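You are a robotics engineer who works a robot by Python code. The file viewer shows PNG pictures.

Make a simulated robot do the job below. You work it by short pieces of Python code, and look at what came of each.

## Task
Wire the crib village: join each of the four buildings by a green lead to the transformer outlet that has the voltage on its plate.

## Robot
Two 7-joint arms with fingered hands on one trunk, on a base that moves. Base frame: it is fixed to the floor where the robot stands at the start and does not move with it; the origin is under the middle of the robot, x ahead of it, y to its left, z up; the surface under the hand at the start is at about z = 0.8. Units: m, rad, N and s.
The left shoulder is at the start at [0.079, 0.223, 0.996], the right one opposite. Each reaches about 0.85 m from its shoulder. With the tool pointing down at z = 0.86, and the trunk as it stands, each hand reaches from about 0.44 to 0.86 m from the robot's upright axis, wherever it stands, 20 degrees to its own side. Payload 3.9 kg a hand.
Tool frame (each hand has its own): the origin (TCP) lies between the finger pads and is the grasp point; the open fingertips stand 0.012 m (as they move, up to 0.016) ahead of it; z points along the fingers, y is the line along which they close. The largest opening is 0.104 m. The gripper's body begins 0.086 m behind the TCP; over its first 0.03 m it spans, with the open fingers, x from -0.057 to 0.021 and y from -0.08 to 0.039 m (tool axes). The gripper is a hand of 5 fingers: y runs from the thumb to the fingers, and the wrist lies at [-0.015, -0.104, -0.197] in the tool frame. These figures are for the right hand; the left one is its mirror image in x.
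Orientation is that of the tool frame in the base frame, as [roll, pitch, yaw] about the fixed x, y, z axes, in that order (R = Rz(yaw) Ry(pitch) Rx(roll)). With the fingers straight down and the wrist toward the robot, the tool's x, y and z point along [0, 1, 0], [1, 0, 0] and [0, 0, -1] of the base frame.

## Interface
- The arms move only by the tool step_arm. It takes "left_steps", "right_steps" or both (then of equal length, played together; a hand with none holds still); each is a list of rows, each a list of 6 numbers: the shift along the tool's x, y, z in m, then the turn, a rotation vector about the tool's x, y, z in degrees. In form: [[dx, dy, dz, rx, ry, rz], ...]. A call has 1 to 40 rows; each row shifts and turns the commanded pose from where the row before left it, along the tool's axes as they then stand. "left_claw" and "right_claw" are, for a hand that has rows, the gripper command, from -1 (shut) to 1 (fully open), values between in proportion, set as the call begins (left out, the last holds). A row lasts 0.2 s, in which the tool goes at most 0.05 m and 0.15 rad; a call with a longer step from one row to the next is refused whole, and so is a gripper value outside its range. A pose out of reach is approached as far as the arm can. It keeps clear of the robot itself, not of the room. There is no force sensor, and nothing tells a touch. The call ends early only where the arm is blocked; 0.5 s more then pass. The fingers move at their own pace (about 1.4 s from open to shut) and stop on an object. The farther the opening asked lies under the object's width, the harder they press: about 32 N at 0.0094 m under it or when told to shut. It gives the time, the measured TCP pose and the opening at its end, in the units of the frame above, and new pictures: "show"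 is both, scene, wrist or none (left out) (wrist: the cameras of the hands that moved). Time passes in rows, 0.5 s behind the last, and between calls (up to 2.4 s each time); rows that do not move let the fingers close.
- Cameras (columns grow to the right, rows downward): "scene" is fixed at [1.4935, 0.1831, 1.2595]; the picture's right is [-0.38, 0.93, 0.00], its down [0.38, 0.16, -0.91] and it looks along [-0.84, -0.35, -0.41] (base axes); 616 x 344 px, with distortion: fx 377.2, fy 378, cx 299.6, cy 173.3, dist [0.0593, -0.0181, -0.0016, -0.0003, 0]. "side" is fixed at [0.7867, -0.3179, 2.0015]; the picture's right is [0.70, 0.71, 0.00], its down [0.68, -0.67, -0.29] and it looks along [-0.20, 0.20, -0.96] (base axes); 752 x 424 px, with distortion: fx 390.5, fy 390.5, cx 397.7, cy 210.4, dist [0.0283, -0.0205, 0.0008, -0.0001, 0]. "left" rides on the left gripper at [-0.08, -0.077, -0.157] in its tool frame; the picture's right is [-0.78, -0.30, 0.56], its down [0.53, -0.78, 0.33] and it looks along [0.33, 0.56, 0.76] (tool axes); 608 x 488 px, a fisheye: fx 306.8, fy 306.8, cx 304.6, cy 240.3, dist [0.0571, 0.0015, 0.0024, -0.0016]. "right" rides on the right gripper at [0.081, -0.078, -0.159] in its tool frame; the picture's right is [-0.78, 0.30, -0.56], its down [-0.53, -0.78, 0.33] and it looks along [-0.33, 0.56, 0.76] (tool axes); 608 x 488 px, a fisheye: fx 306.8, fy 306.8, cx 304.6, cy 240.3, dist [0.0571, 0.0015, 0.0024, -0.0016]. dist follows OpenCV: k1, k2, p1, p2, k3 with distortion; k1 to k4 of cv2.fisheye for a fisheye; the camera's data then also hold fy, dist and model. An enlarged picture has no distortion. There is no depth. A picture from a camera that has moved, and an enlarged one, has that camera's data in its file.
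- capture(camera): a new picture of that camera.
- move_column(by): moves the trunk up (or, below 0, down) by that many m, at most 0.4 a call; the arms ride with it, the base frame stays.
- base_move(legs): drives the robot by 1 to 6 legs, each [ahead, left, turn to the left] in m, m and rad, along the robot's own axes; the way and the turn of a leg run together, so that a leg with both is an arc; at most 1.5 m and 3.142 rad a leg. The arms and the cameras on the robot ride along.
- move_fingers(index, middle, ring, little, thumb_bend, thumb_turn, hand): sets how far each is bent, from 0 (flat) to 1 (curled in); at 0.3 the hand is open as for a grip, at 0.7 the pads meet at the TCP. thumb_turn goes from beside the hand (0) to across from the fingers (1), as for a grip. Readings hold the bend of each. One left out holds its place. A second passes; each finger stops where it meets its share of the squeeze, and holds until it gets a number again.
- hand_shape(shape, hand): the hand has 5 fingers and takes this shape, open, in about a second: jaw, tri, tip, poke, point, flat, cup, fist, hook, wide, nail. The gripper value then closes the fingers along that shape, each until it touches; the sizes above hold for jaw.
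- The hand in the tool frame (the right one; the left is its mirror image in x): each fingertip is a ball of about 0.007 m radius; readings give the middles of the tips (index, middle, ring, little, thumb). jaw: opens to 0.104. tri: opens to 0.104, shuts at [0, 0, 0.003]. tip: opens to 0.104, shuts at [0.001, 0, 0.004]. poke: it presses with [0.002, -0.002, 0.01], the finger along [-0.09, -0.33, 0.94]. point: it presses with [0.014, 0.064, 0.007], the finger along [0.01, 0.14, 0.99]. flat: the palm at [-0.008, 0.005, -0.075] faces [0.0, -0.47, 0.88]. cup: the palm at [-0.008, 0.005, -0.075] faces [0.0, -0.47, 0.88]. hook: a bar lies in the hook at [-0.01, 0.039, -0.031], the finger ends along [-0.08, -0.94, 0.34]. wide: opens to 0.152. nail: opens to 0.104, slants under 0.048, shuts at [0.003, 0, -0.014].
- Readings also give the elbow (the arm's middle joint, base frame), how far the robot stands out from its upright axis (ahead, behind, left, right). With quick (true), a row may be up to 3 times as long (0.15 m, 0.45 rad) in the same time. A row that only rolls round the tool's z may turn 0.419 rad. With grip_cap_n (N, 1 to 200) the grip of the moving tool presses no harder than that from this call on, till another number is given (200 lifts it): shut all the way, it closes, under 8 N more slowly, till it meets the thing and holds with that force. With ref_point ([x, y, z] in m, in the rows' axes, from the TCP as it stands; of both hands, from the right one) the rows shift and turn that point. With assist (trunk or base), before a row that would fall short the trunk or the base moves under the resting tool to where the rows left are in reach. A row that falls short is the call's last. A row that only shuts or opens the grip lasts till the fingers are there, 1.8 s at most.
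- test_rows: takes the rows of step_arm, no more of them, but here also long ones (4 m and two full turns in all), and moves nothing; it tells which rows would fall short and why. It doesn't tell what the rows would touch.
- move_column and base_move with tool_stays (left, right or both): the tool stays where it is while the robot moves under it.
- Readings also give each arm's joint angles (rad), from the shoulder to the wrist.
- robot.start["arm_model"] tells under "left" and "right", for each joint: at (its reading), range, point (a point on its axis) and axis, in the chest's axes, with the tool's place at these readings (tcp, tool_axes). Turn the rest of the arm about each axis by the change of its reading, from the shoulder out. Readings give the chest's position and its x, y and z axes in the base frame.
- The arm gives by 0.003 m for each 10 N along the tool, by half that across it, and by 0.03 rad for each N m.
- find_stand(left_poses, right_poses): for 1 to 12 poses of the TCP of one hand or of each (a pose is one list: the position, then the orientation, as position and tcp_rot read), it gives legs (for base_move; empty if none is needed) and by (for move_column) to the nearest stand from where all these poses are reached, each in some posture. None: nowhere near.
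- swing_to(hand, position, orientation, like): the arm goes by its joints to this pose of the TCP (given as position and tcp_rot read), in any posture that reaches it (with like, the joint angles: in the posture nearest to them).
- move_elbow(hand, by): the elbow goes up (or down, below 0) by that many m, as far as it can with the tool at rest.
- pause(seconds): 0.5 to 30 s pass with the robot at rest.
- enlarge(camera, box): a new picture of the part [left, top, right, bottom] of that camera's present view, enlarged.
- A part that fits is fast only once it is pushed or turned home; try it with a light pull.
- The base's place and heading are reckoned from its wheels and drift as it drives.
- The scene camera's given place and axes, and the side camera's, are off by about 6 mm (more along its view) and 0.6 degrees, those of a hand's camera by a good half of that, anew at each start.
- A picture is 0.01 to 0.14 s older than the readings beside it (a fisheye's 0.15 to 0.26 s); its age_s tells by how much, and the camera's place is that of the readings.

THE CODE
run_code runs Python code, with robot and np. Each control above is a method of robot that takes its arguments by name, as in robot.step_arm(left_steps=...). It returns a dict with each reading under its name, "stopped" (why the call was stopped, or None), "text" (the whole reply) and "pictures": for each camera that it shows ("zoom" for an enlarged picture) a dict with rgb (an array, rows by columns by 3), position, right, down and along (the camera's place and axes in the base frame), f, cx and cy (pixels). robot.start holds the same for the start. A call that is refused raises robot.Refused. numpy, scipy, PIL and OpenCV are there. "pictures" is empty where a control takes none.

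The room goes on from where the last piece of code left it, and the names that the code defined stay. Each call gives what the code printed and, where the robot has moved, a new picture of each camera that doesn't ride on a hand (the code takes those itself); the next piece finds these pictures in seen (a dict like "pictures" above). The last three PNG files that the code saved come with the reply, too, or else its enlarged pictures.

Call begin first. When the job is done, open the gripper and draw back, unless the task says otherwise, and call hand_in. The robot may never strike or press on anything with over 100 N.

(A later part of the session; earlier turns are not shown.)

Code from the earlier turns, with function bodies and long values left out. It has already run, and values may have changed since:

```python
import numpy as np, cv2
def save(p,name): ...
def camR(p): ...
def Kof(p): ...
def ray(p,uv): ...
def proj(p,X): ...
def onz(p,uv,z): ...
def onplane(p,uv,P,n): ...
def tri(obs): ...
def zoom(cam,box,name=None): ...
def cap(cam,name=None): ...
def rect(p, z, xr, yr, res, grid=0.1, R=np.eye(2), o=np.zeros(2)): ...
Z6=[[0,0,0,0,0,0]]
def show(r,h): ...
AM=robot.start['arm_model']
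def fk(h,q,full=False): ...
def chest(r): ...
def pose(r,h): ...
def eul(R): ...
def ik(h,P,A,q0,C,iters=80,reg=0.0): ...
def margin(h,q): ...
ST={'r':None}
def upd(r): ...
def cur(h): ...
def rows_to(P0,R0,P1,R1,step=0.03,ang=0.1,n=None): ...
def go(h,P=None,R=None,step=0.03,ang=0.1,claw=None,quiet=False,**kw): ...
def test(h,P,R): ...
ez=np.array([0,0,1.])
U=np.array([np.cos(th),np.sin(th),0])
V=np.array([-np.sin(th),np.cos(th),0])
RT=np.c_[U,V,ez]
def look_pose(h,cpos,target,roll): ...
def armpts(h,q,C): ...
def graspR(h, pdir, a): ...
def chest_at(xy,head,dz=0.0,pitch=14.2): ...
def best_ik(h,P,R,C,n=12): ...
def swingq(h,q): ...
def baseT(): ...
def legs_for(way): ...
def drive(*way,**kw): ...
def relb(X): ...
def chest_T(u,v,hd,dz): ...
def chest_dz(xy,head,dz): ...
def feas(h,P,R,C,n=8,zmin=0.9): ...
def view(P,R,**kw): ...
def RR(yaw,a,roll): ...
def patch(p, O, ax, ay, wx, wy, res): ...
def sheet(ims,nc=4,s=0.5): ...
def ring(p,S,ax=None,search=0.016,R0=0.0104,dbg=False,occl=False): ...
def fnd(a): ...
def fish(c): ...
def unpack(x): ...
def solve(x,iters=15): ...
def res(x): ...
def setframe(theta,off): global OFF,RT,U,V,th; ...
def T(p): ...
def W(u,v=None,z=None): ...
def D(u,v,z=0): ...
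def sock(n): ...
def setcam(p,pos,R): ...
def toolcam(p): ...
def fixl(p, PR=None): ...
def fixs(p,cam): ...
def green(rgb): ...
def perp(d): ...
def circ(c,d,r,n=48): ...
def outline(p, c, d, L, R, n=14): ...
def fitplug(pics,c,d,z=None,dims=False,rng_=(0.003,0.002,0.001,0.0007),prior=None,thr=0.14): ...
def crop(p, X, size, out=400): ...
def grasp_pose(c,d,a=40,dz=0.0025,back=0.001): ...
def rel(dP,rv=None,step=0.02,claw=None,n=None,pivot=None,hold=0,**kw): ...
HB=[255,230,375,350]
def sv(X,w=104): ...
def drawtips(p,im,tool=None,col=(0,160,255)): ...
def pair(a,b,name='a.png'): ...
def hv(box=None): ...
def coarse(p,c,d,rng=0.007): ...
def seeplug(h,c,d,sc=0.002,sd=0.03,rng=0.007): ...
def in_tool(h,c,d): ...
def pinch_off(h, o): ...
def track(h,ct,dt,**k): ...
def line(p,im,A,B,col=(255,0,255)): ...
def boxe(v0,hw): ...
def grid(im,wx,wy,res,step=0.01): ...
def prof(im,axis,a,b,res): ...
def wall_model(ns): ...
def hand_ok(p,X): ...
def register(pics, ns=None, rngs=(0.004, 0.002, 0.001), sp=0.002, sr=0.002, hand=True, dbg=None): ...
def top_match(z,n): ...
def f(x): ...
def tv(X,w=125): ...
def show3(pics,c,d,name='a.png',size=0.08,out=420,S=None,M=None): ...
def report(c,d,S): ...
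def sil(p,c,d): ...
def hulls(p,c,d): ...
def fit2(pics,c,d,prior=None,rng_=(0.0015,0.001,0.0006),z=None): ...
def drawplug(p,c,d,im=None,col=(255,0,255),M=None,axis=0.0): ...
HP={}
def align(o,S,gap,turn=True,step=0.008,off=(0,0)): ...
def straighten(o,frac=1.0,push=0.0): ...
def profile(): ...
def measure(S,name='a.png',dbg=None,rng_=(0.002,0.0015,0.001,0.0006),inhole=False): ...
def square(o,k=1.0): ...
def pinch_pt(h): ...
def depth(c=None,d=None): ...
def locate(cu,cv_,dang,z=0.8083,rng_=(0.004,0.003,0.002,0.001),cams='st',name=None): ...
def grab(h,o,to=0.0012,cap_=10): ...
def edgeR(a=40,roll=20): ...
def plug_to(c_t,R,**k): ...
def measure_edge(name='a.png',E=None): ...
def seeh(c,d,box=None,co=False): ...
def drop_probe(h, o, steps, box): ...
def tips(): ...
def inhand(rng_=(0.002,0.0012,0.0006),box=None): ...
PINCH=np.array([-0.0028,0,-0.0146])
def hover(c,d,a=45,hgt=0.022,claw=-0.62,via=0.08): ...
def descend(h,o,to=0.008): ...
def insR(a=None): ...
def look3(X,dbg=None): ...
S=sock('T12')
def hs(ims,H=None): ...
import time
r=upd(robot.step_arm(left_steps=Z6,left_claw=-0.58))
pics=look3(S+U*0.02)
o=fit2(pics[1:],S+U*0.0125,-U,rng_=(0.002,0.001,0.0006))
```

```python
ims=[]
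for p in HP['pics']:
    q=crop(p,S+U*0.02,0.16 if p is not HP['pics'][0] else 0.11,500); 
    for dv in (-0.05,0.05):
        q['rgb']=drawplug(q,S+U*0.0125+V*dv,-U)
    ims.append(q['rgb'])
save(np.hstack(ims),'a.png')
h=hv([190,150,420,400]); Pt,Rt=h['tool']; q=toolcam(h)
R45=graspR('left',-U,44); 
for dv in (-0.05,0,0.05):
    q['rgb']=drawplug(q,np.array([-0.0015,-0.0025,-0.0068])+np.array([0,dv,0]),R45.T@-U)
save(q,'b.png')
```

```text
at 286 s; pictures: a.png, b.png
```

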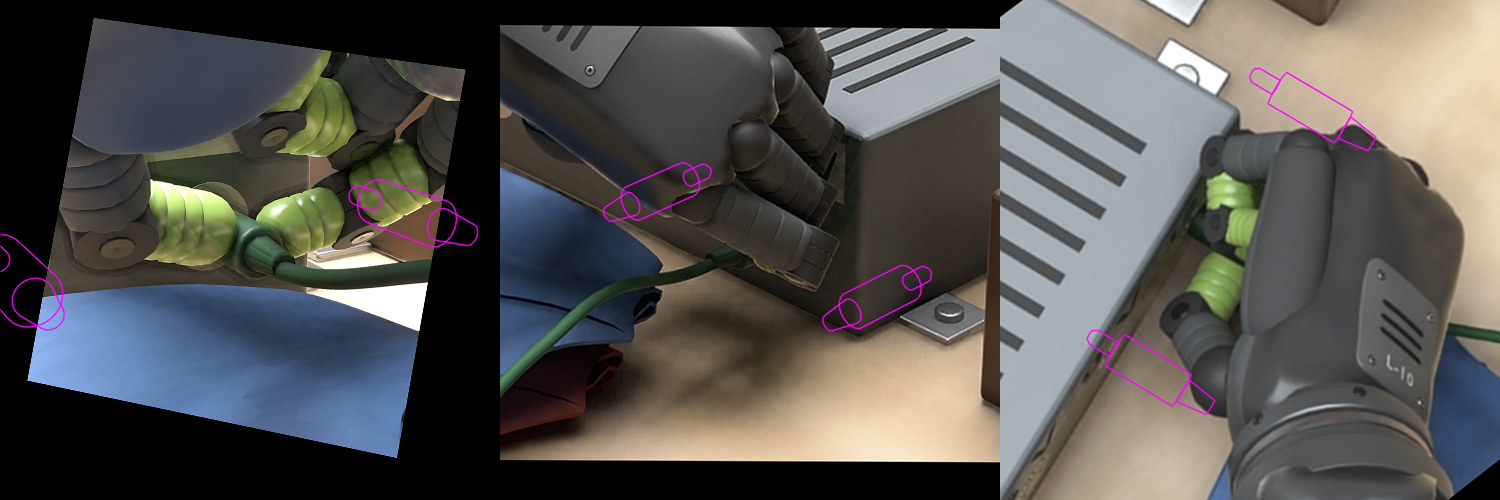

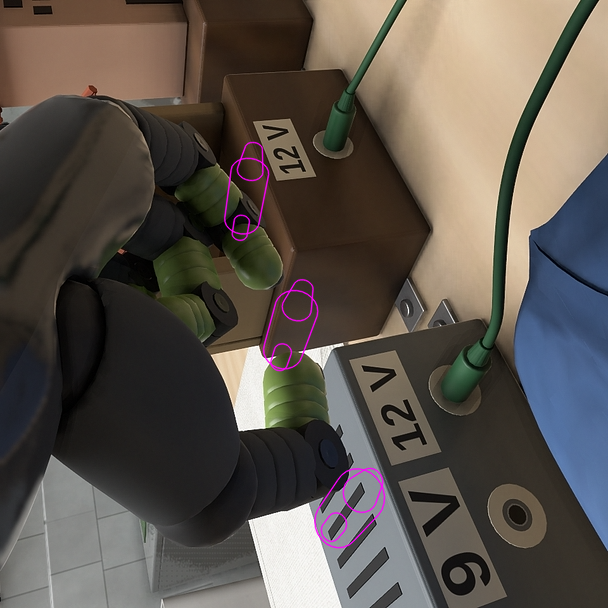

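```python
print(np.array(AM['left']['range']).round(2).tolist())
cC1,dC1=locate(0.945,-0.085,63,cams='st',name='a.png'); cC2,dC2=locate(0.91,-0.07,63,cams='st',name='b.png')
def pickpose(c,d,a=46):
    dh=np.array([d[0],d[1],0]); dh/=np.linalg.norm(dh); Rg=graspR('left',dh,a); return c-dh*0.006-Rg@PINCH,Rg
def inspose(n,a=45):
    R=graspR('left',-U,a); return sock(n)+U*0.02-R@PINCH,R
poses=dict(C1=pickpose(cC1,dC1),C2=pickpose(cC2,dC2),**{n:inspose(n) for n in ['mill','house','T3','T6','T9']})
t0=time.time()
for st in [(1.35,-0.3,150),(1.35,-0.3,180),(1.35,-0.15,160),(1.35,-0.05,180),(1.35,-0.45,135),(1.38,0.1,180)]:
    C=chest_T(*st,0.09); out=[]
    for k,(P,R) in poses.items():
        q=feas('left',P,R,C,n=6); out.append('%s:%s'%(k,'--' if q is None else '%.2f(q6 %.2f)'%(margin('left',q).min(),q[5])))
    print(st,' '.join(out))
print(time.time()-t0)
```

```text
[[-1.15, 2.97], [-0.4, 2.57], [-2.57, 2.57], [0.03, 2.51], [-2.86, 2.86], [-2.01, 2.01], [-3.0, 3.0]]
plug [ 0.944  -0.0803  0.8091] dir 61.7 [30, 53] med 0.85
plug [ 0.9089 -0.0614  0.8087] dir 61.7 [31, 53] med 0.97
(1.35, -0.3, 150) C1:0.35(q6 1.24) C2:0.27(q6 -1.66) mill:0.50(q6 -0.78) house:0.85(q6 -0.90) T3:0.57(q6 -0.80) T6:0.38(q6 -0.65) T9:--
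(1.35, -0.3, 180) C1:-- C2:-- mill:0.79(q6 -0.65) house:0.26(q6 -0.57) T3:-- T6:-- T9:--
(1.35, -0.15, 160) C1:0.27(q6 -1.74) C2:0.00(q6 -2.01) mill:0.57(q6 -0.49) house:0.69(q6 -0.63) T3:0.79(q6 -0.71) T6:0.61(q6 -0.86) T9:0.47(q6 -0.74)
(1.35, -0.05, 180) C1:0.08(q6 -1.88) C2:0.05(q6 1.65) mill:0.92(q6 -0.86) house:0.91(q6 -0.62) T3:0.58(q6 -0.69) T6:0.44(q6 -0.60) T9:0.28(q6 -0.57)
(1.35, -0.45, 135) C1:0.51(q6 1.29) C2:0.51(q6 1.50) mill:0.54(q6 -0.92) house:0.97(q6 -0.94) T3:0.41(q6 -0.65) T6:-- T9:--
(1.38, 0.1, 180) C1:0.21(q6 1.80) C2:0.13(q6 -1.88) mill:1.01(q6 0.70) house:1.03(q6 -0.60) T3:0.87(q6 -0.73) T6:0.81(q6 -0.42) T9:0.68(q6 -0.52)
9.218358278274536
at 286 s; pictures: a.png, b.png
```

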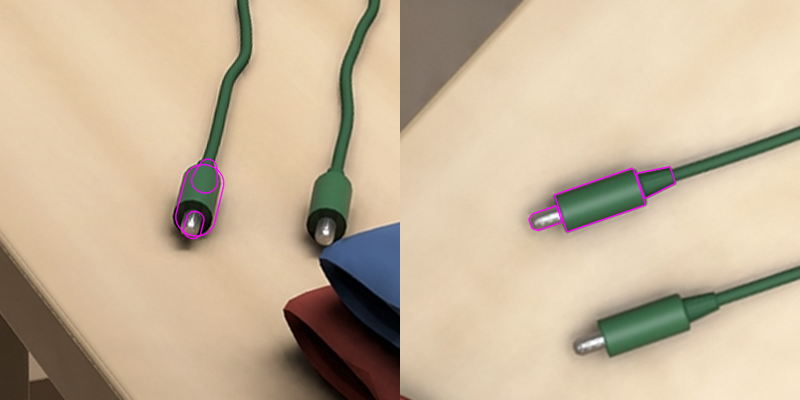

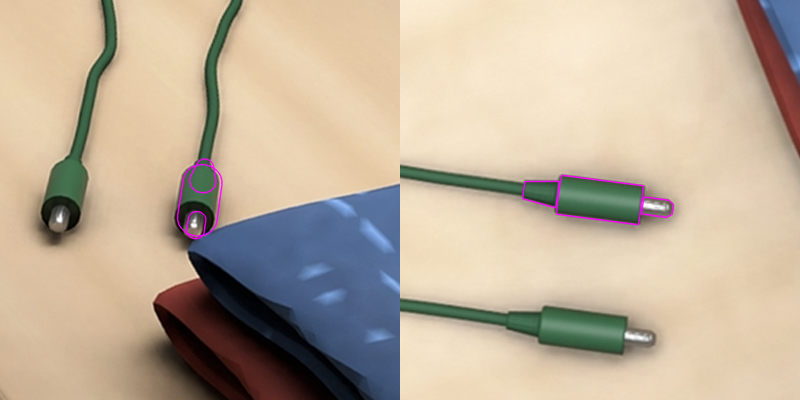

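```python
def on_x(q,px,x):
    r_=ray(q,np.array(px,float)).ravel(); t=(x-q['position'][0])/r_[0]; return q['position']+t*r_
print(q['rgb'].shape)
for nm,px,x in [('thumb IP hub',(328,455),-0.011),('index DIP hub',(252,208),-0.009),('index PIP hub',(205,145),-0.009)]:
    p_=on_x(q,px,x); n_=np.array([np.sin(np.radians(45)),0,-np.cos(np.radians(45))])
    print(nm,(p_*1000).round(1),'height over tips at a=45: %.1f'%((p_-np.array([x,0,-0.014]))@n_*1000))
print(ST['r']['left_fingertips'])
```

```text
Traceback (most recent call last):
  File "code117", line 3, in <module>
    print(q['rgb'].shape)
          ~^^^^^^^
IndexError: only integers, slices (`:`), ellipsis (`...`), numpy.newaxis (`None`) and integer or boolean arrays are valid indices
at 286 s; pictures: none, as the robot has not moved
```

```python
h=hv([190,150,420,400]); qq=toolcam(h)
for nm,px,x in [('thumb IP hub',(328,455),-0.011),('index DIP hub',(252,208),-0.009),('index PIP hub',(205,145),-0.009)]:
    p_=on_x(qq,px,x); n_=np.array([np.sin(np.radians(45)),0,-np.cos(np.radians(45))])
    print(nm,(p_*1000).round(1),'height over tips at a=45: %.1f'%((p_-np.array([x,0,-0.014]))@n_*1000))
print(ST['r']['left_fingertips'])
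```

```text
thumb IP hub [-11.  -44.  -24.8] height over tips at a=45: 7.6
index DIP hub [ -9.   32.3 -18.7] height over tips at a=45: 3.3
index PIP hub [ -9.   49.6 -34. ] height over tips at a=45: 14.1
[[-0.0021, 0.0189, -0.0135], [0.008, -0.0029, -0.0467], [0.0258, -0.0074, -0.0554], [0.0365, -0.0083, -0.0622], [-0.0026, -0.0189, -0.0154]]
at 286 s; pictures: 606_zoom.png
```

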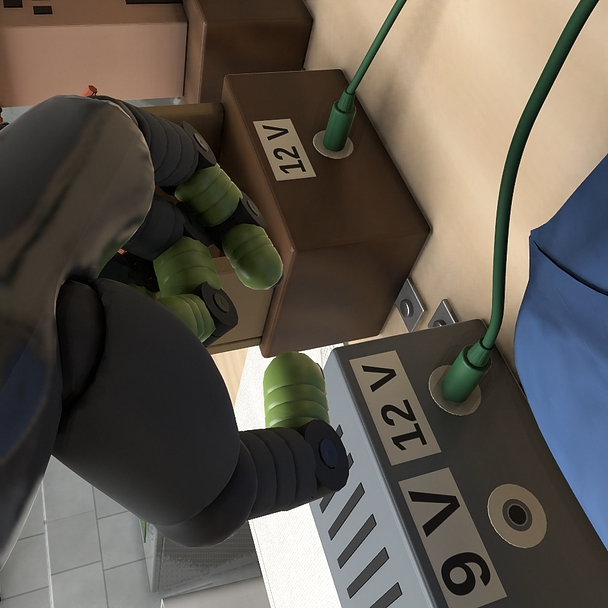

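```python
Cn=chest(ST['r'])
def upR(ang,a=0): return graspR('left',D(np.cos(np.radians(ang)),np.sin(np.radians(ang))),a)
def track(q,path,C):
    out=[]
    for P,R in path:
        q,e=ik('left',P,R,q,C,60); out.append((q,e))
    return out
for nm,a in [('P-',0),('P-',-15),('P+',0)]:
    for ang,pos in [(62,(0.909,-0.061)),(100,(0.89,-0.06)),(140,(0.85,-0.07)),(195,(0.80,-0.1))]:
        R=upR(ang+(180 if nm=='P+' else 0),a); q=feas('left',W(*pos,0.812),R,Cn,n=8)
        print(nm,a,ang,None if q is None else (q.round(2),'m %.2f'%margin('left',q).min(),T(armpts('left',q,Cn)[1]).round(2)))
for ang in (180,200,225):
  for pos in [(0.80,-0.1),(0.86,-0.18)]:
    P,R=pickpose(W(*pos,0.808),D(np.cos(np.radians(ang)),np.sin(np.radians(ang)))); q=feas('left',P,R,Cn,n=6); print('pick',ang,pos,None if q is None else (q.round(2),'m %.2f'%margin('left',q).min()))
for n in ['T6','tower']:
    q=feas('left',*inspose(n),Cn,n=6); print(n,None if q is None else (q.round(2),'m %.2f'%margin('left',q).min()))
```

```text
P- 0 62 (array([ 1.69,  0.92, -1.85,  1.14,  1.52, -1.94,  2.87]), 'm 0.06', array([ 1.11, -0.05,  1.08]))
P- 0 100 (array([ 1.81,  0.64, -2.56,  0.6 , -0.75,  1.84, -0.06]), 'm 0.01', array([1.06, 0.02, 1.1 ]))
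P- 0 140 None
P- 0 195 None
P- -15 62 None
P- -15 100 (array([ 1.78,  0.65, -2.32,  0.72,  2.04, -1.87, -2.92]), 'm 0.08', array([1.06, 0.02, 1.1 ]))
P- -15 140 None
P- -15 195 None
P+ 0 62 (array([ 0.83,  1.51, -0.9 ,  1.57,  1.85, -0.8 , -0.57]), 'm 0.94', array([ 1.29, -0.13,  1.07]))
P+ 0 100 (array([ 0.76,  1.47, -0.82,  1.77,  1.08, -0.86,  0.64]), 'm 0.74', array([ 1.29, -0.13,  1.06]))
P+ 0 140 (array([ 0.81,  1.13, -0.65,  1.65,  0.63, -1.47,  1.24]), 'm 0.54', array([ 1.22, -0.09,  0.98]))
P+ 0 195 (array([ 1.54,  0.79, -1.56,  0.9 ,  0.95, -1.69,  1.97]), 'm 0.32', array([ 1.09, -0.02,  1.05]))
pick 180 (0.8, -0.1) (array([ 0.77,  0.94, -0.16,  0.85,  1.76, -1.34, -2.38]), 'm 0.62')
pick 180 (0.86, -0.18) (array([ 0.81,  1.12, -0.41,  0.63, -1.05,  1.42,  0.52]), 'm 0.59')
pick 200 (0.8, -0.1) (array([ 0.54,  1.14, -0.35,  1.23,  1.89, -0.79, -1.96]), 'm 0.97')
pick 200 (0.86, -0.18) (array([ 0.62,  1.41, -0.77,  1.11,  2.58, -0.76, -2.42]), 'm 0.28')
pick 225 (0.8, -0.1) (array([ 1.04,  1.35, -1.23,  1.5 ,  1.04, -0.32, -0.56]), 'm 1.01')
pick 225 (0.86, -0.18) (array([ 1.12,  1.53, -1.44,  1.45,  2.  , -0.18, -1.49]), 'm 0.86')
T6 (array([ 1.01,  0.89, -0.8 ,  1.26,  1.77, -0.87, -1.85]), 'm 1.09')
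tower (array([ 1.56,  0.14, -1.75,  1.16,  1.02, -0.44, -0.41]), 'm 0.54')
at 286 s; pictures: none, as the robot has not moved
```

```python
PT=np.array([-0.001,0,0.0037])
def autobox(c,half=60):
    p=fixl(cap('left')); uv=proj(p,c); l=int(np.clip(uv[0]-half,0,608-2*half)); t=int(np.clip(uv[1]-half,0,488-2*half)); return [l,t,l+2*half,t+2*half]
def dirang(d):
    dd=d@RT; return np.degrees(np.arctan2(dd[1],dd[0]))
P0,R0=cur('left')
go('left',P0+ez*0.06+U*0.04)
r=upd(robot.hand_shape(shape='tip',hand='left'))
Rg=upR(dirang(dC2)+180,0); Pg=cC2-Rg@PT
print(test('left',Pg+ez*0.16,Rg))
go('left',Pg+ez*0.16,Rg,claw=-0.46)
go('left',Pg+ez*0.03,Rg,step=0.02)
h,o=seeh(cC2,dC2,autobox(cC2,70),co=True); print('shift',((o['c']-cC2)@RT*1000).round(1),o['n'],ST['r']['left_fingertips'])
save(drawtips(h,drawplug(h,o['c'],o['d'],M=o['M'][0])),'a.png')
```

```text
left at [ 0.8129 -0.1441  0.9685] err [-0.209   0.7306  1.4   ] ang [0. 0. 0.] w 0.0221 q [2.478, 0.941, -2.543, 1.845, -0.572, 0.344, 1.401]
every row is in reach
left fingertips at the last pose, as now bent (base frame): [[0.758, -0.39, 0.969], [0.79, -0.441, 1.019], [0.779, -0.455, 1.027], [0.772, -0.463, 1.034], [0.832, -0.478, 0.97]]
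left at [ 0.7946 -0.434   0.972 ] err [ 1.0295 -0.7014 -0.3765] ang [ 0.26 -0.08 -0.14] w 0.0297 q [2.597, 1.504, -2.286, 1.56, -1.246, 1.176, 2.69]
left at [ 0.7924 -0.4336  0.8422] err [-1.1705 -0.3014 -0.1765] ang [ 0.14 -0.11 -0.03] w 0.0297 q [2.311, 1.517, -2.382, 1.574, -1.189, 0.812, 2.553]
shift [ 0.7 -2.2 -3.4] [29] [[0.0002, 0.0205, 0.005], [0.0092, -0.0032, -0.0469], [0.0258, -0.0074, -0.0554], [0.0357, -0.0084, -0.0607], [0.0006, -0.022, 0.0031]]
at 294 s; pictures: scene, side, a.png
```

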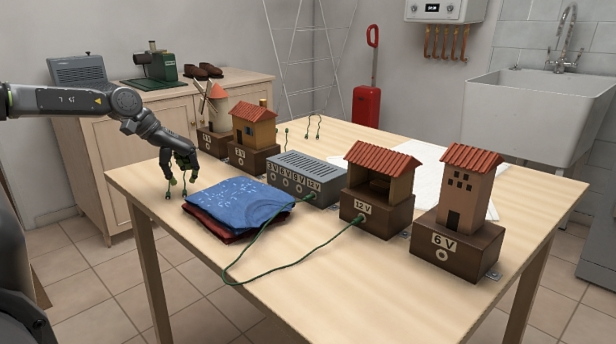

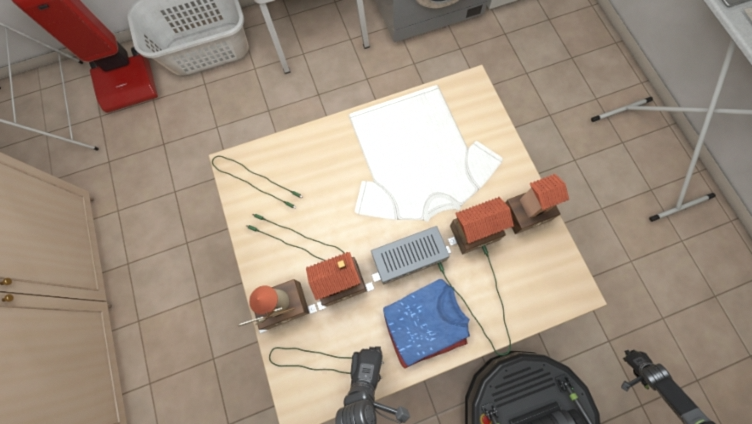

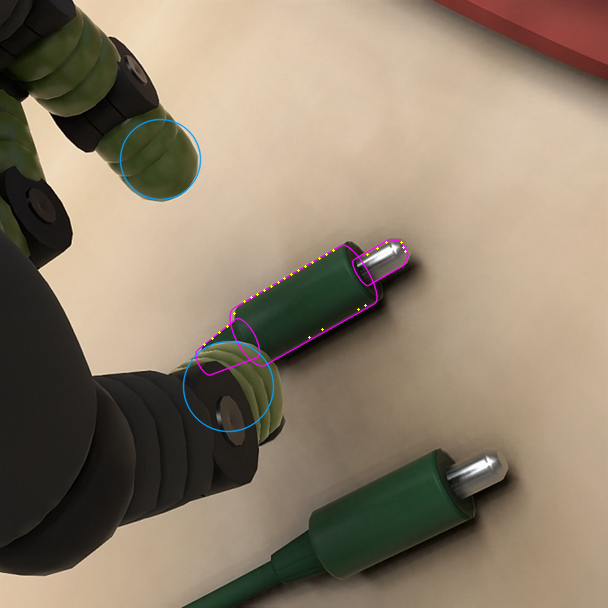

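```python
go('left',Pg+ez*0.12,Rg)
Ps=W(1.0,-0.1,1.08); go('left',Ps,Rg)
qs,e=ik('left',Ps,Rg,np.array([0.83,1.51,-0.9,1.57,1.85,-0.8,-0.57]),chest(ST['r']),100); print(qs.round(2),e)
C=chest(ST['r']); q0=np.array(ST['r']['left_joint angles'])
for f in np.linspace(0,1,7): print(T(armpts('left',q0+(qs-q0)*f,C)[1:]).round(2).tolist())
```

```text
left at [ 0.7951 -0.4332  0.9334] err [1.5295 0.0986 1.0235] ang [-0.08 -0.14  0.43] w 0.0297 q [2.421, 1.536, -2.201, 1.593, -1.278, 1.086, 2.684]
left at [ 0.8644 -0.5028  1.0783] err [ 0.0079 -0.3189 -1.7   ] ang [-0.03 -0.02 -0.09] w 0.0297 q [2.604, 1.625, -1.81, 1.562, -1.318, 1.669, 2.724]
[ 0.94  1.75 -0.36  1.56  2.02 -1.47 -0.48] 1.8807658688477553e-05
[[1.32, -0.13, 1.09], [1.09, -0.16, 1.28], [1.0, -0.1, 1.08]]
[[1.33, -0.13, 1.09], [1.09, -0.17, 1.27], [0.94, -0.03, 1.18]]
[[1.34, -0.13, 1.09], [1.09, -0.18, 1.26], [0.91, -0.06, 1.31]]
[[1.35, -0.13, 1.1], [1.1, -0.18, 1.26], [0.89, -0.17, 1.35]]
[[1.35, -0.13, 1.11], [1.1, -0.18, 1.26], [0.88, -0.24, 1.27]]
[[1.36, -0.13, 1.12], [1.09, -0.17, 1.27], [0.91, -0.21, 1.14]]
[[1.35, -0.13, 1.14], [1.08, -0.16, 1.28], [1.0, -0.1, 1.08]]
at 297 s; pictures: scene, side
```

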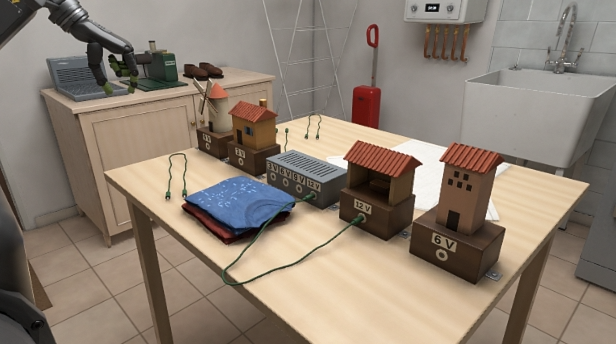

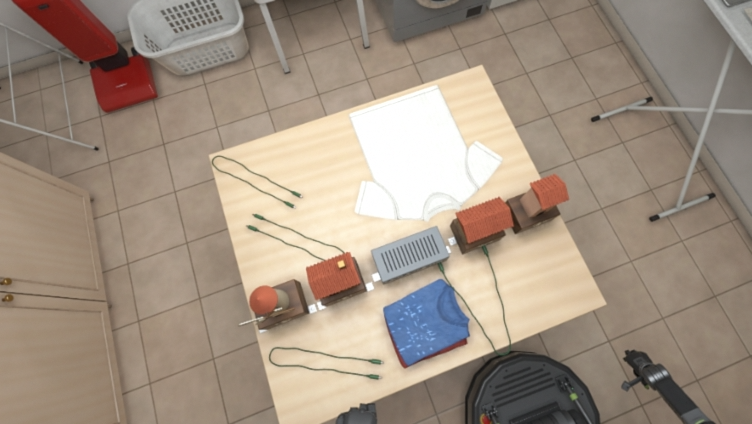

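```python
try:
    swingq('left',qs)
except robot.Refused as e:
    print('refused',e)
    qm=(q0+qs)/2; swingq('left',qm); swingq('left',qs)
print(T(cur('left')[0]))
print(test('left',Pg+ez*0.12,Rg))
```

```text
left [0.965, 1.751, -0.386, 1.555, 2.025, -1.478, -0.494] [0.419, 0.412, 0.642, 0.471]
[ 0.9995 -0.1001  1.0803]
every row is in reach
left fingertips at the last pose, as now bent (base frame): [[0.78, -0.418, 0.928], [0.789, -0.442, 0.979], [0.779, -0.455, 0.987], [0.771, -0.463, 0.993], [0.808, -0.451, 0.929]]
at 302 s; pictures: scene, side
```

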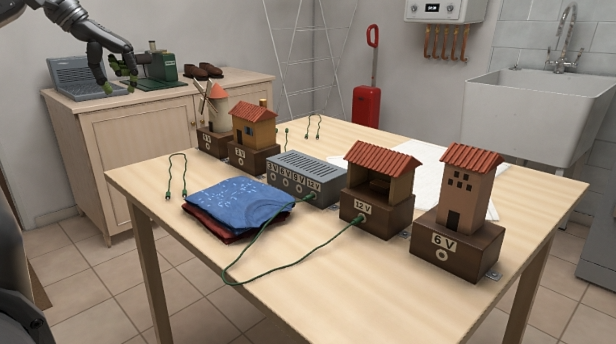

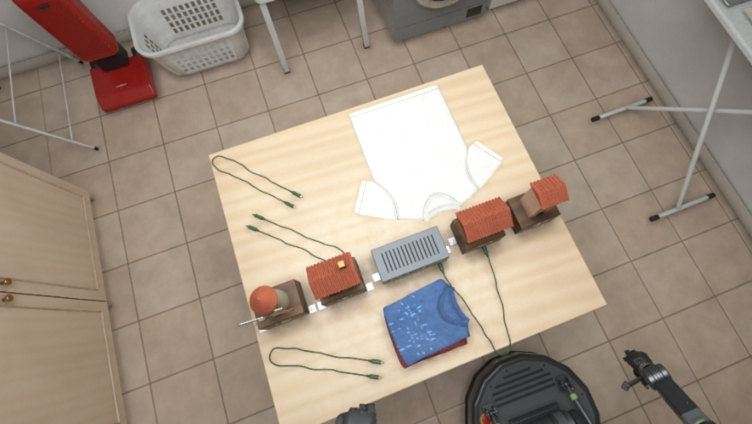

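```python
go('left',Pg+ez*0.12,Rg,claw=-0.58)
go('left',Pg+ez*0.02,Rg,step=0.02)
TB=autobox(cC2,70); h,o=seeh(cC2,dC2,TB,co=True); print(TB,'shift',((o['c']-cC2)@RT*1000).round(1),o['n'],ST['r']['left_fingertips'])
print('plug in tool',(in_tool(h,o['c'],o['d'])[0]*1000).round(1))
save(hs([drawtips(h,drawplug(h,o['c'],o['d'],M=o['M'][0])),sv(cC2+ez*0.02,104)],480),'a.png')
```

```text
left at [ 0.7941 -0.4335  0.9297] err [ 0.5295 -0.2014 -2.6765] ang [0.04 0.18 0.2 ] w 0.0218 q [0.85, 1.524, -0.581, 1.592, 1.805, -1.133, -0.45]
left at [ 0.7933 -0.4335  0.8325] err [-0.2705 -0.2014  0.1235] ang [-0.47  0.06  0.37] w 0.0218 q [0.682, 1.506, -0.693, 1.574, 1.831, -0.869, -0.546]
[251, 228, 391, 368] shift [-0.8 -1.  -5.7] [32] [[0.0004, 0.0176, 0.0045], [0.0092, -0.0032, -0.0469], [0.0258, -0.0074, -0.0554], [0.036, -0.0079, -0.0629], [0.0001, -0.0189, 0.0027]]
plug in tool [-0.6  0.  29.4]
at 305 s; pictures: scene, side, a.png
```

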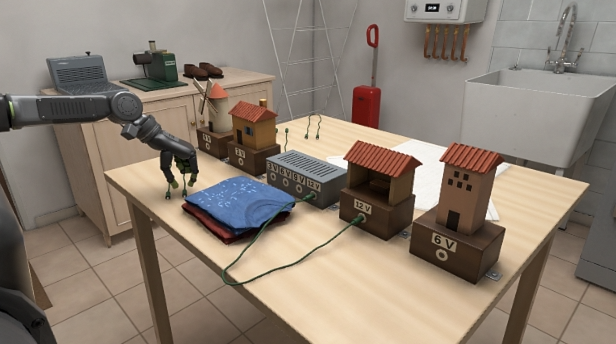

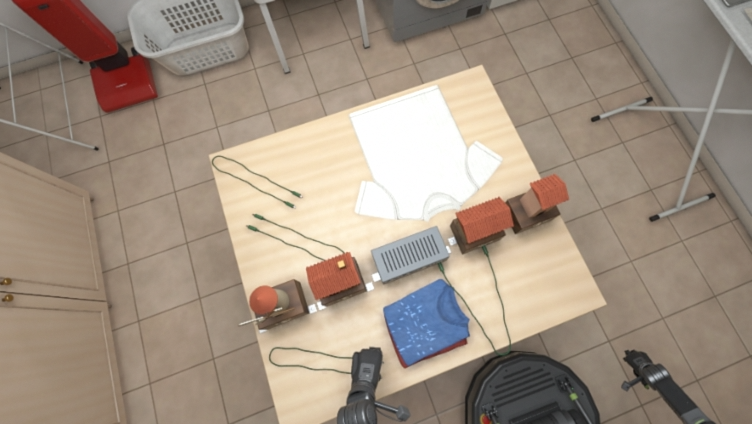

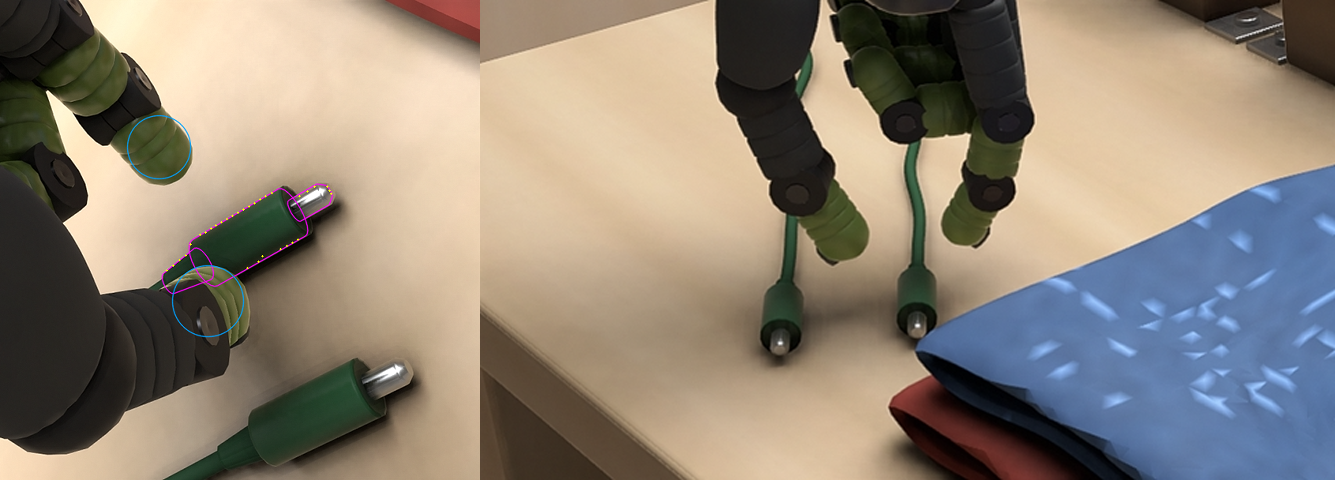

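```python
ct=in_tool(h,o['c'],o['d'])[0]
rel(h['tool'][1]@(ct-np.array([-0.001,-0.0005,0.013])),step=0.006,hold=1)
h,o=seeh(o['c'],o['d'],TB); print('plug in tool',(in_tool(h,o['c'],o['d'])[0]*1000).round(1),o['n'])
h,q_,o2=drop_probe(h,o,[0.003,0.002,0.002],TB); print((HP['c']*1000).round(1),ST['r']['left_fingertips'])
save(hs([drawplug(q_,o2['c'],o2['d'],M=o2['M'][0]),sv(cC2+ez*0.02,104)],480),'a.png')
```

```text
plug in tool [ 0.3  0.1 16.1] [30]
  cmd 3.0 got 3.2 side [-0.2  0.1 -0. ] [28] z 0.8135
  cmd 5.0 got 5.9 side [-0.2  0.1 -0. ] [25] z 0.8122
  cmd 7.0 got 6.1 side [-0.3  0.3 -0. ] [29] z 0.8120
[0.1 0.3 9.9] [[0.0004, 0.0176, 0.0045], [0.0092, -0.0032, -0.0469], [0.0258, -0.0074, -0.0554], [0.036, -0.0079, -0.0629], [0.0001, -0.0189, 0.0027]]
at 308 s; pictures: scene, side, a.png
```

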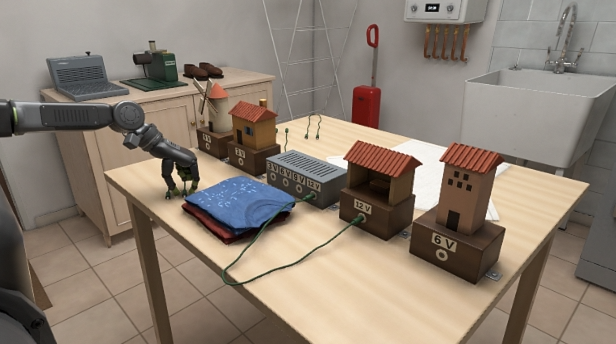

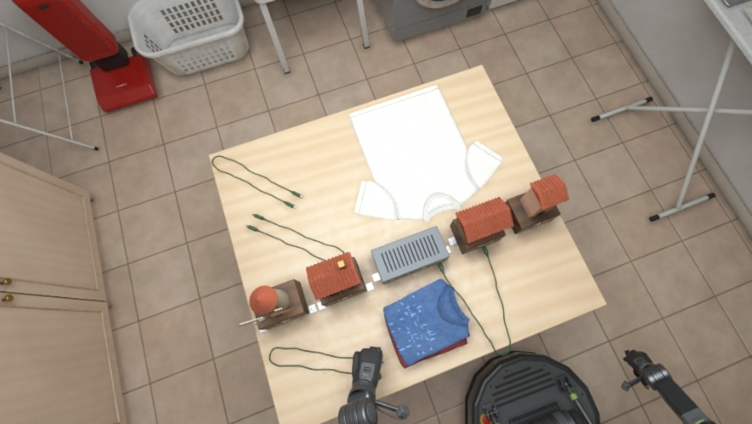

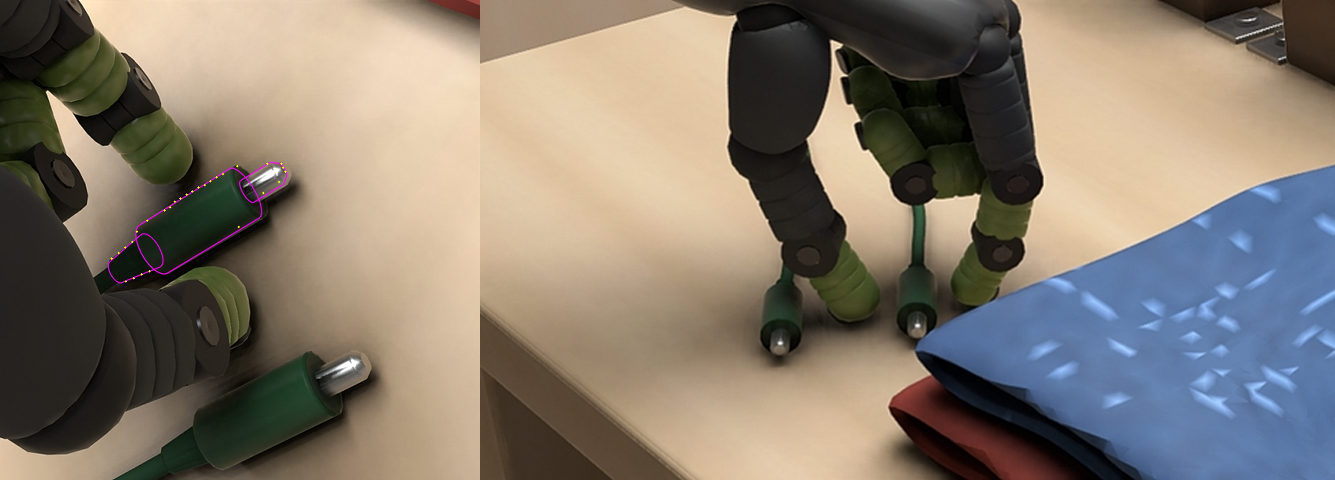

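```python
o=dict(c=h['tool'][0]+h['tool'][1]@HP['c'],d=h['tool'][1]@HP['d'])
h,q_,o2=drop_probe(h,o,[0.0015],TB)
r=upd(robot.step_arm(left_steps=Z6,left_claw=-1,grip_cap_n=5)); r=upd(robot.pause(seconds=0.8)); print('closed',r['left_grip_width'],np.array(r['left_fingertips'])[[0,4]].tolist())
r=rel([0,0,0.008],step=0.003,hold=1); print('lifted',r['left_grip_width'])
HB0=HB; HB=TB; h,o=inhand(); HB=HB0
save(hs([drawplug(h,o['c'],o['d'],M=o['M'][0]),sv(cC2+ez*0.02,104)],480),'a.png')
```

```text
cmd 1.5 got -1.2 side [ 0.1  0.2 -0. ] [27] z 0.8138
closed 0.0073 [[-0.0015, 0.01, 0.0042], [-0.0009, -0.0126, 0.0031]]
lifted 0.0069
in hand [-0.6 -1.5  9.1] [-0.999 -0.03   0.034] a 178 delta -5.8 sep 20.7 [21] w 0.0069
at 312 s; pictures: scene, side, a.png
```

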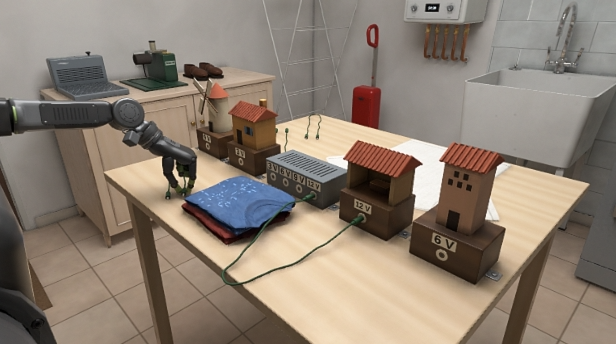

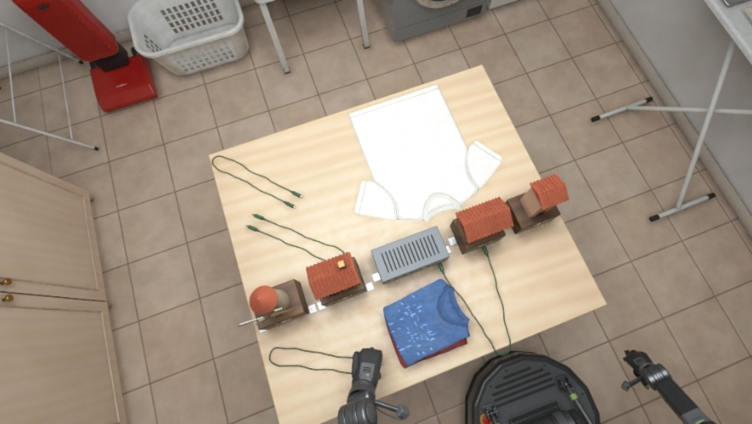

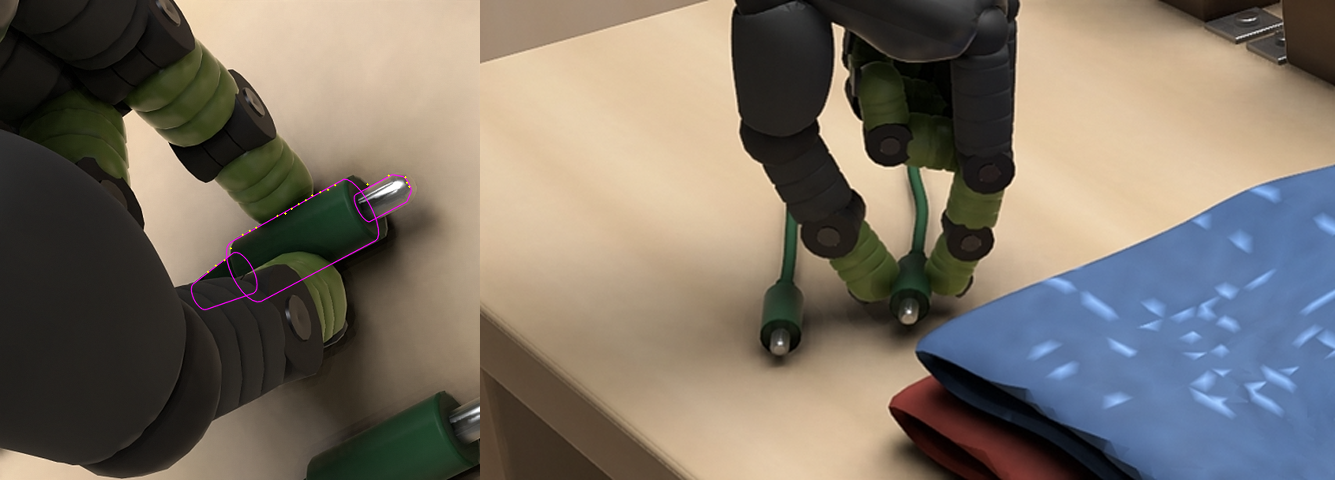

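```python
def slide(way,z,plus=True,step=0.012,ang=0.09):
    # carry the upright-held plug through (u,v,dir) points; rows are chained from the present reading
    P0,R0=cur('left'); rows=[]
    for u,v,a_ in way:
        R=upR(a_+(180 if plus else 0),0); P=W(u,v,z); rows+=rows_to(P0,R0,P,R,step,ang); P0,R0=P,R
    while rows:
        r=upd(robot.step_arm(left_steps=rows[:40])); rows=rows[40:]
        if r['stopped']: print(r['stopped']); break
    print(T(cur('left')[0]),r['left_grip_width'],r['left_joint angles'])
zc=cur('left')[0][2]; print(zc)
slide([(0.895,-0.072,85),(0.872,-0.077,125),(0.852,-0.08,160)],zc+0.002)
save(hs([sv(W(0.8,-0.08,0.88),180),tv(W(0.85,-0.1,0.81),220)],420),'a.png')
```

```text
0.8168
[ 0.8516 -0.0791  0.8193] 0.0069 [0.932, 1.058, -0.73, 1.567, 0.572, -1.695, 1.497]
at 317 s; pictures: scene, side, a.png
```

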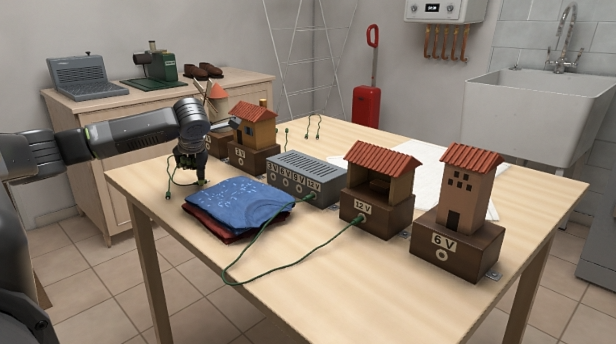

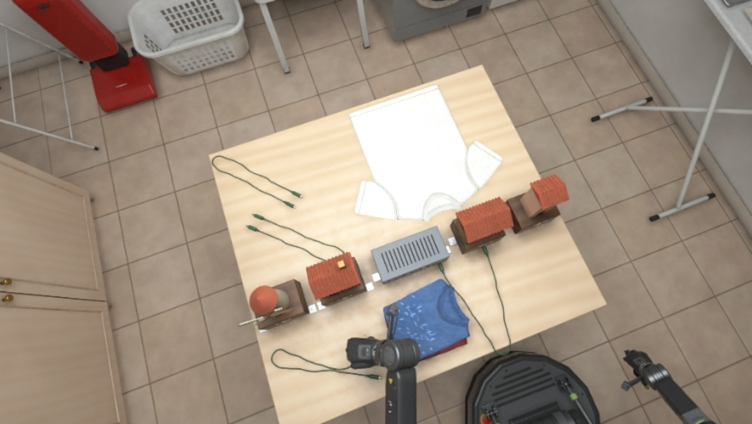

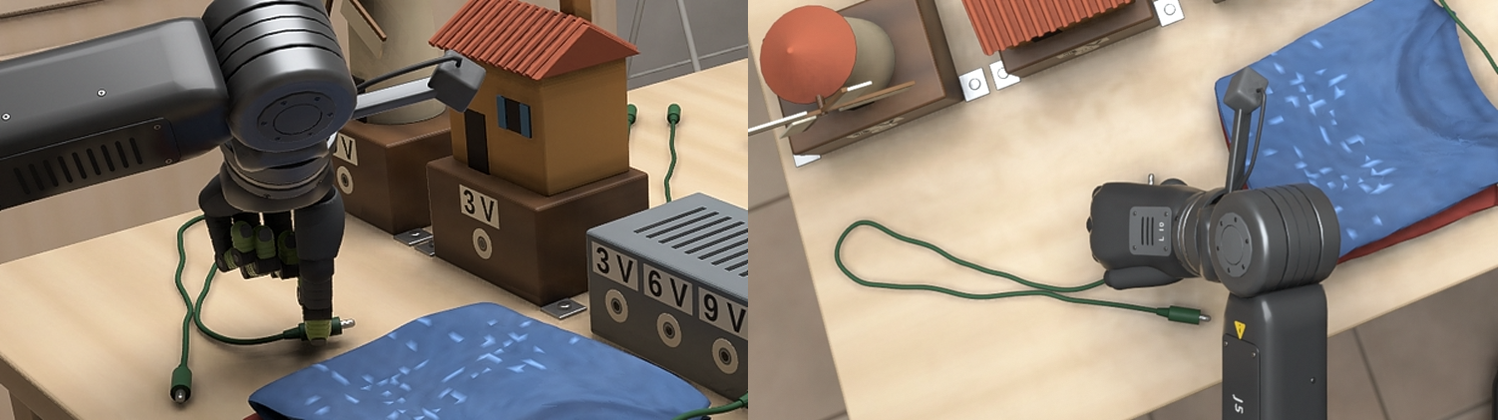

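```python
slide([(0.836,-0.078,178)],zc+0.002)
rel(-ez*0.006,step=0.003,hold=1)
r=upd(robot.step_arm(left_steps=Z6,left_claw=-0.5,grip_cap_n=200)); r=upd(robot.pause(seconds=0.5))
rel(ez*0.03,step=0.01); rel(ez*0.07+U*0.05,step=0.03)
go('left',W(0.95,-0.06,0.96),upR(170+180,0))
save(hs([sv(W(0.85,-0.08,0.82),140),tv(W(0.85,-0.1,0.81),180)],420),'a.png')
```

```text
[ 0.8367 -0.0785  0.8191] 0.0068 [1.03, 0.899, -0.738, 1.374, 0.468, -1.871, 1.667]
left at [ 0.8328 -0.4472  0.9596] err [-0.1365 -0.4911 -0.4   ] ang [ 0.21 -0.27  0.18] w 0.025 q [1.62, 1.349, -1.271, 1.929, 0.998, -2.014, 1.796]
at 325 s; pictures: scene, side, a.png
```

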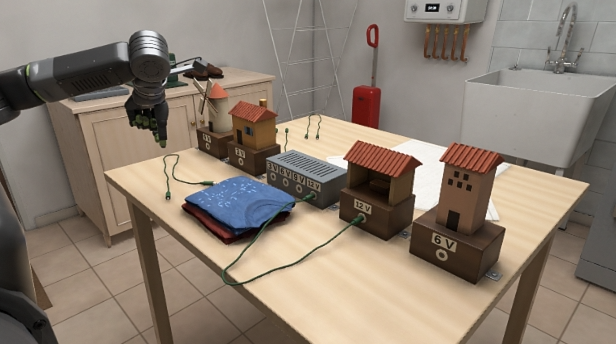

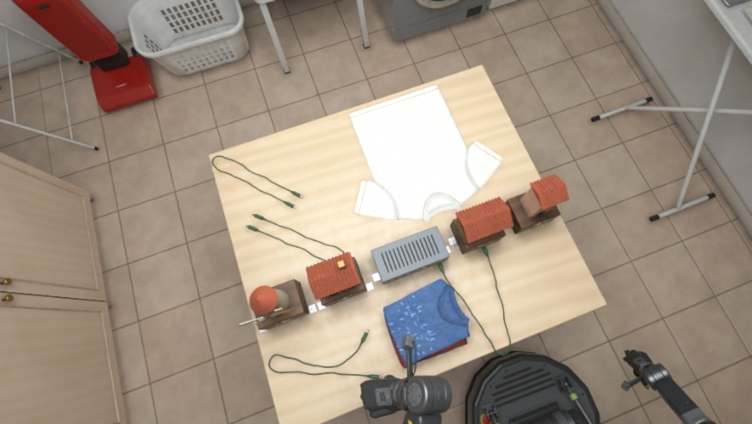

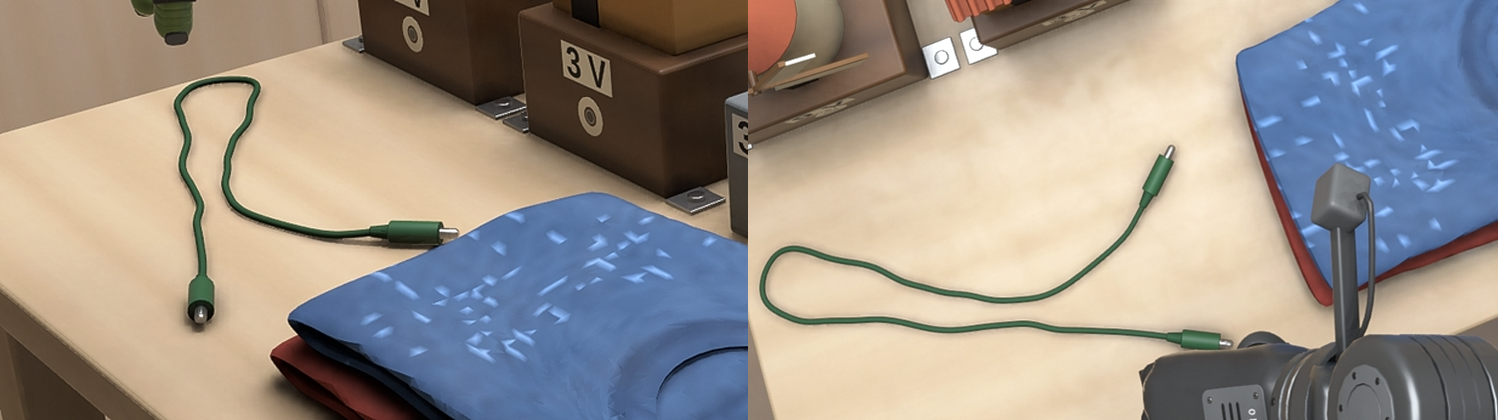

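```python
cC2,dC2=locate(0.835,-0.073,135,cams='st',name='a.png')
Cn=chest(ST['r'])
for st in [None,(1.38,0.25,180),(1.38,0.1,180),(1.36,0.1,165),(1.36,0.0,165)]:
    C=Cn if st is None else chest_T(*st,0.09); out=[]
    for k,(P,R) in dict(C2=pickpose(cC2,dC2),C1=pickpose(cC1,dC1),T6=inspose('T6')).items():
        q=feas('left',P,R,C,n=8); out.append('%s:%s'%(k,'--' if q is None else '%.2f %s'%(margin('left',q).min(),q.round(1))))
    print(st,' '.join(out))
```

```text
plug [ 0.834  -0.0705  0.8079] dir 132.3 [28, 55] med 0.42
None C2:-- C1:-- T6:1.07 [ 1.   0.9 -0.8  1.3  1.8 -0.8 -1.9]
(1.38, 0.25, 180) C2:0.47 [ 1.1  0.9 -1.   1.  -0.9  1.5  0.4] C1:0.06 [ 1.8  0.7 -2.3  1.   2.4 -1.9  2.5] T6:1.01 [ 1.3  0.7 -1.3  1.5  1.4 -0.5 -1.2]
(1.38, 0.1, 180) C2:0.62 [ 1.   0.8 -0.9  1.4  2.  -1.3 -2.4] C1:0.17 [ 1.7  0.5 -2.1  1.1  2.5 -1.8  2.8] T6:0.81 [ 1.4  0.4 -1.5  1.4  1.  -0.5 -0.7]
(1.36, 0.1, 165) C2:0.84 [ 1.1  1.3 -1.3  1.7 -0.7  1.   0.6] C1:0.25 [ 1.6  1.1 -1.8  1.5 -0.8  1.8 -0.1] T6:0.74 [ 1.3  0.8 -1.3  1.8  0.7 -0.7 -0.4]
(1.36, 0.0, 165) C2:0.76 [ 1.1  1.1 -1.3  1.8 -0.9  0.8  0.9] C1:0.08 [ 1.1  0.8 -1.   1.5  2.1 -1.9 -2.8] T6:0.89 [ 1.5  0.6 -1.6  1.6  0.6 -0.7 -0.1]
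at 325 s; pictures: a.png
```

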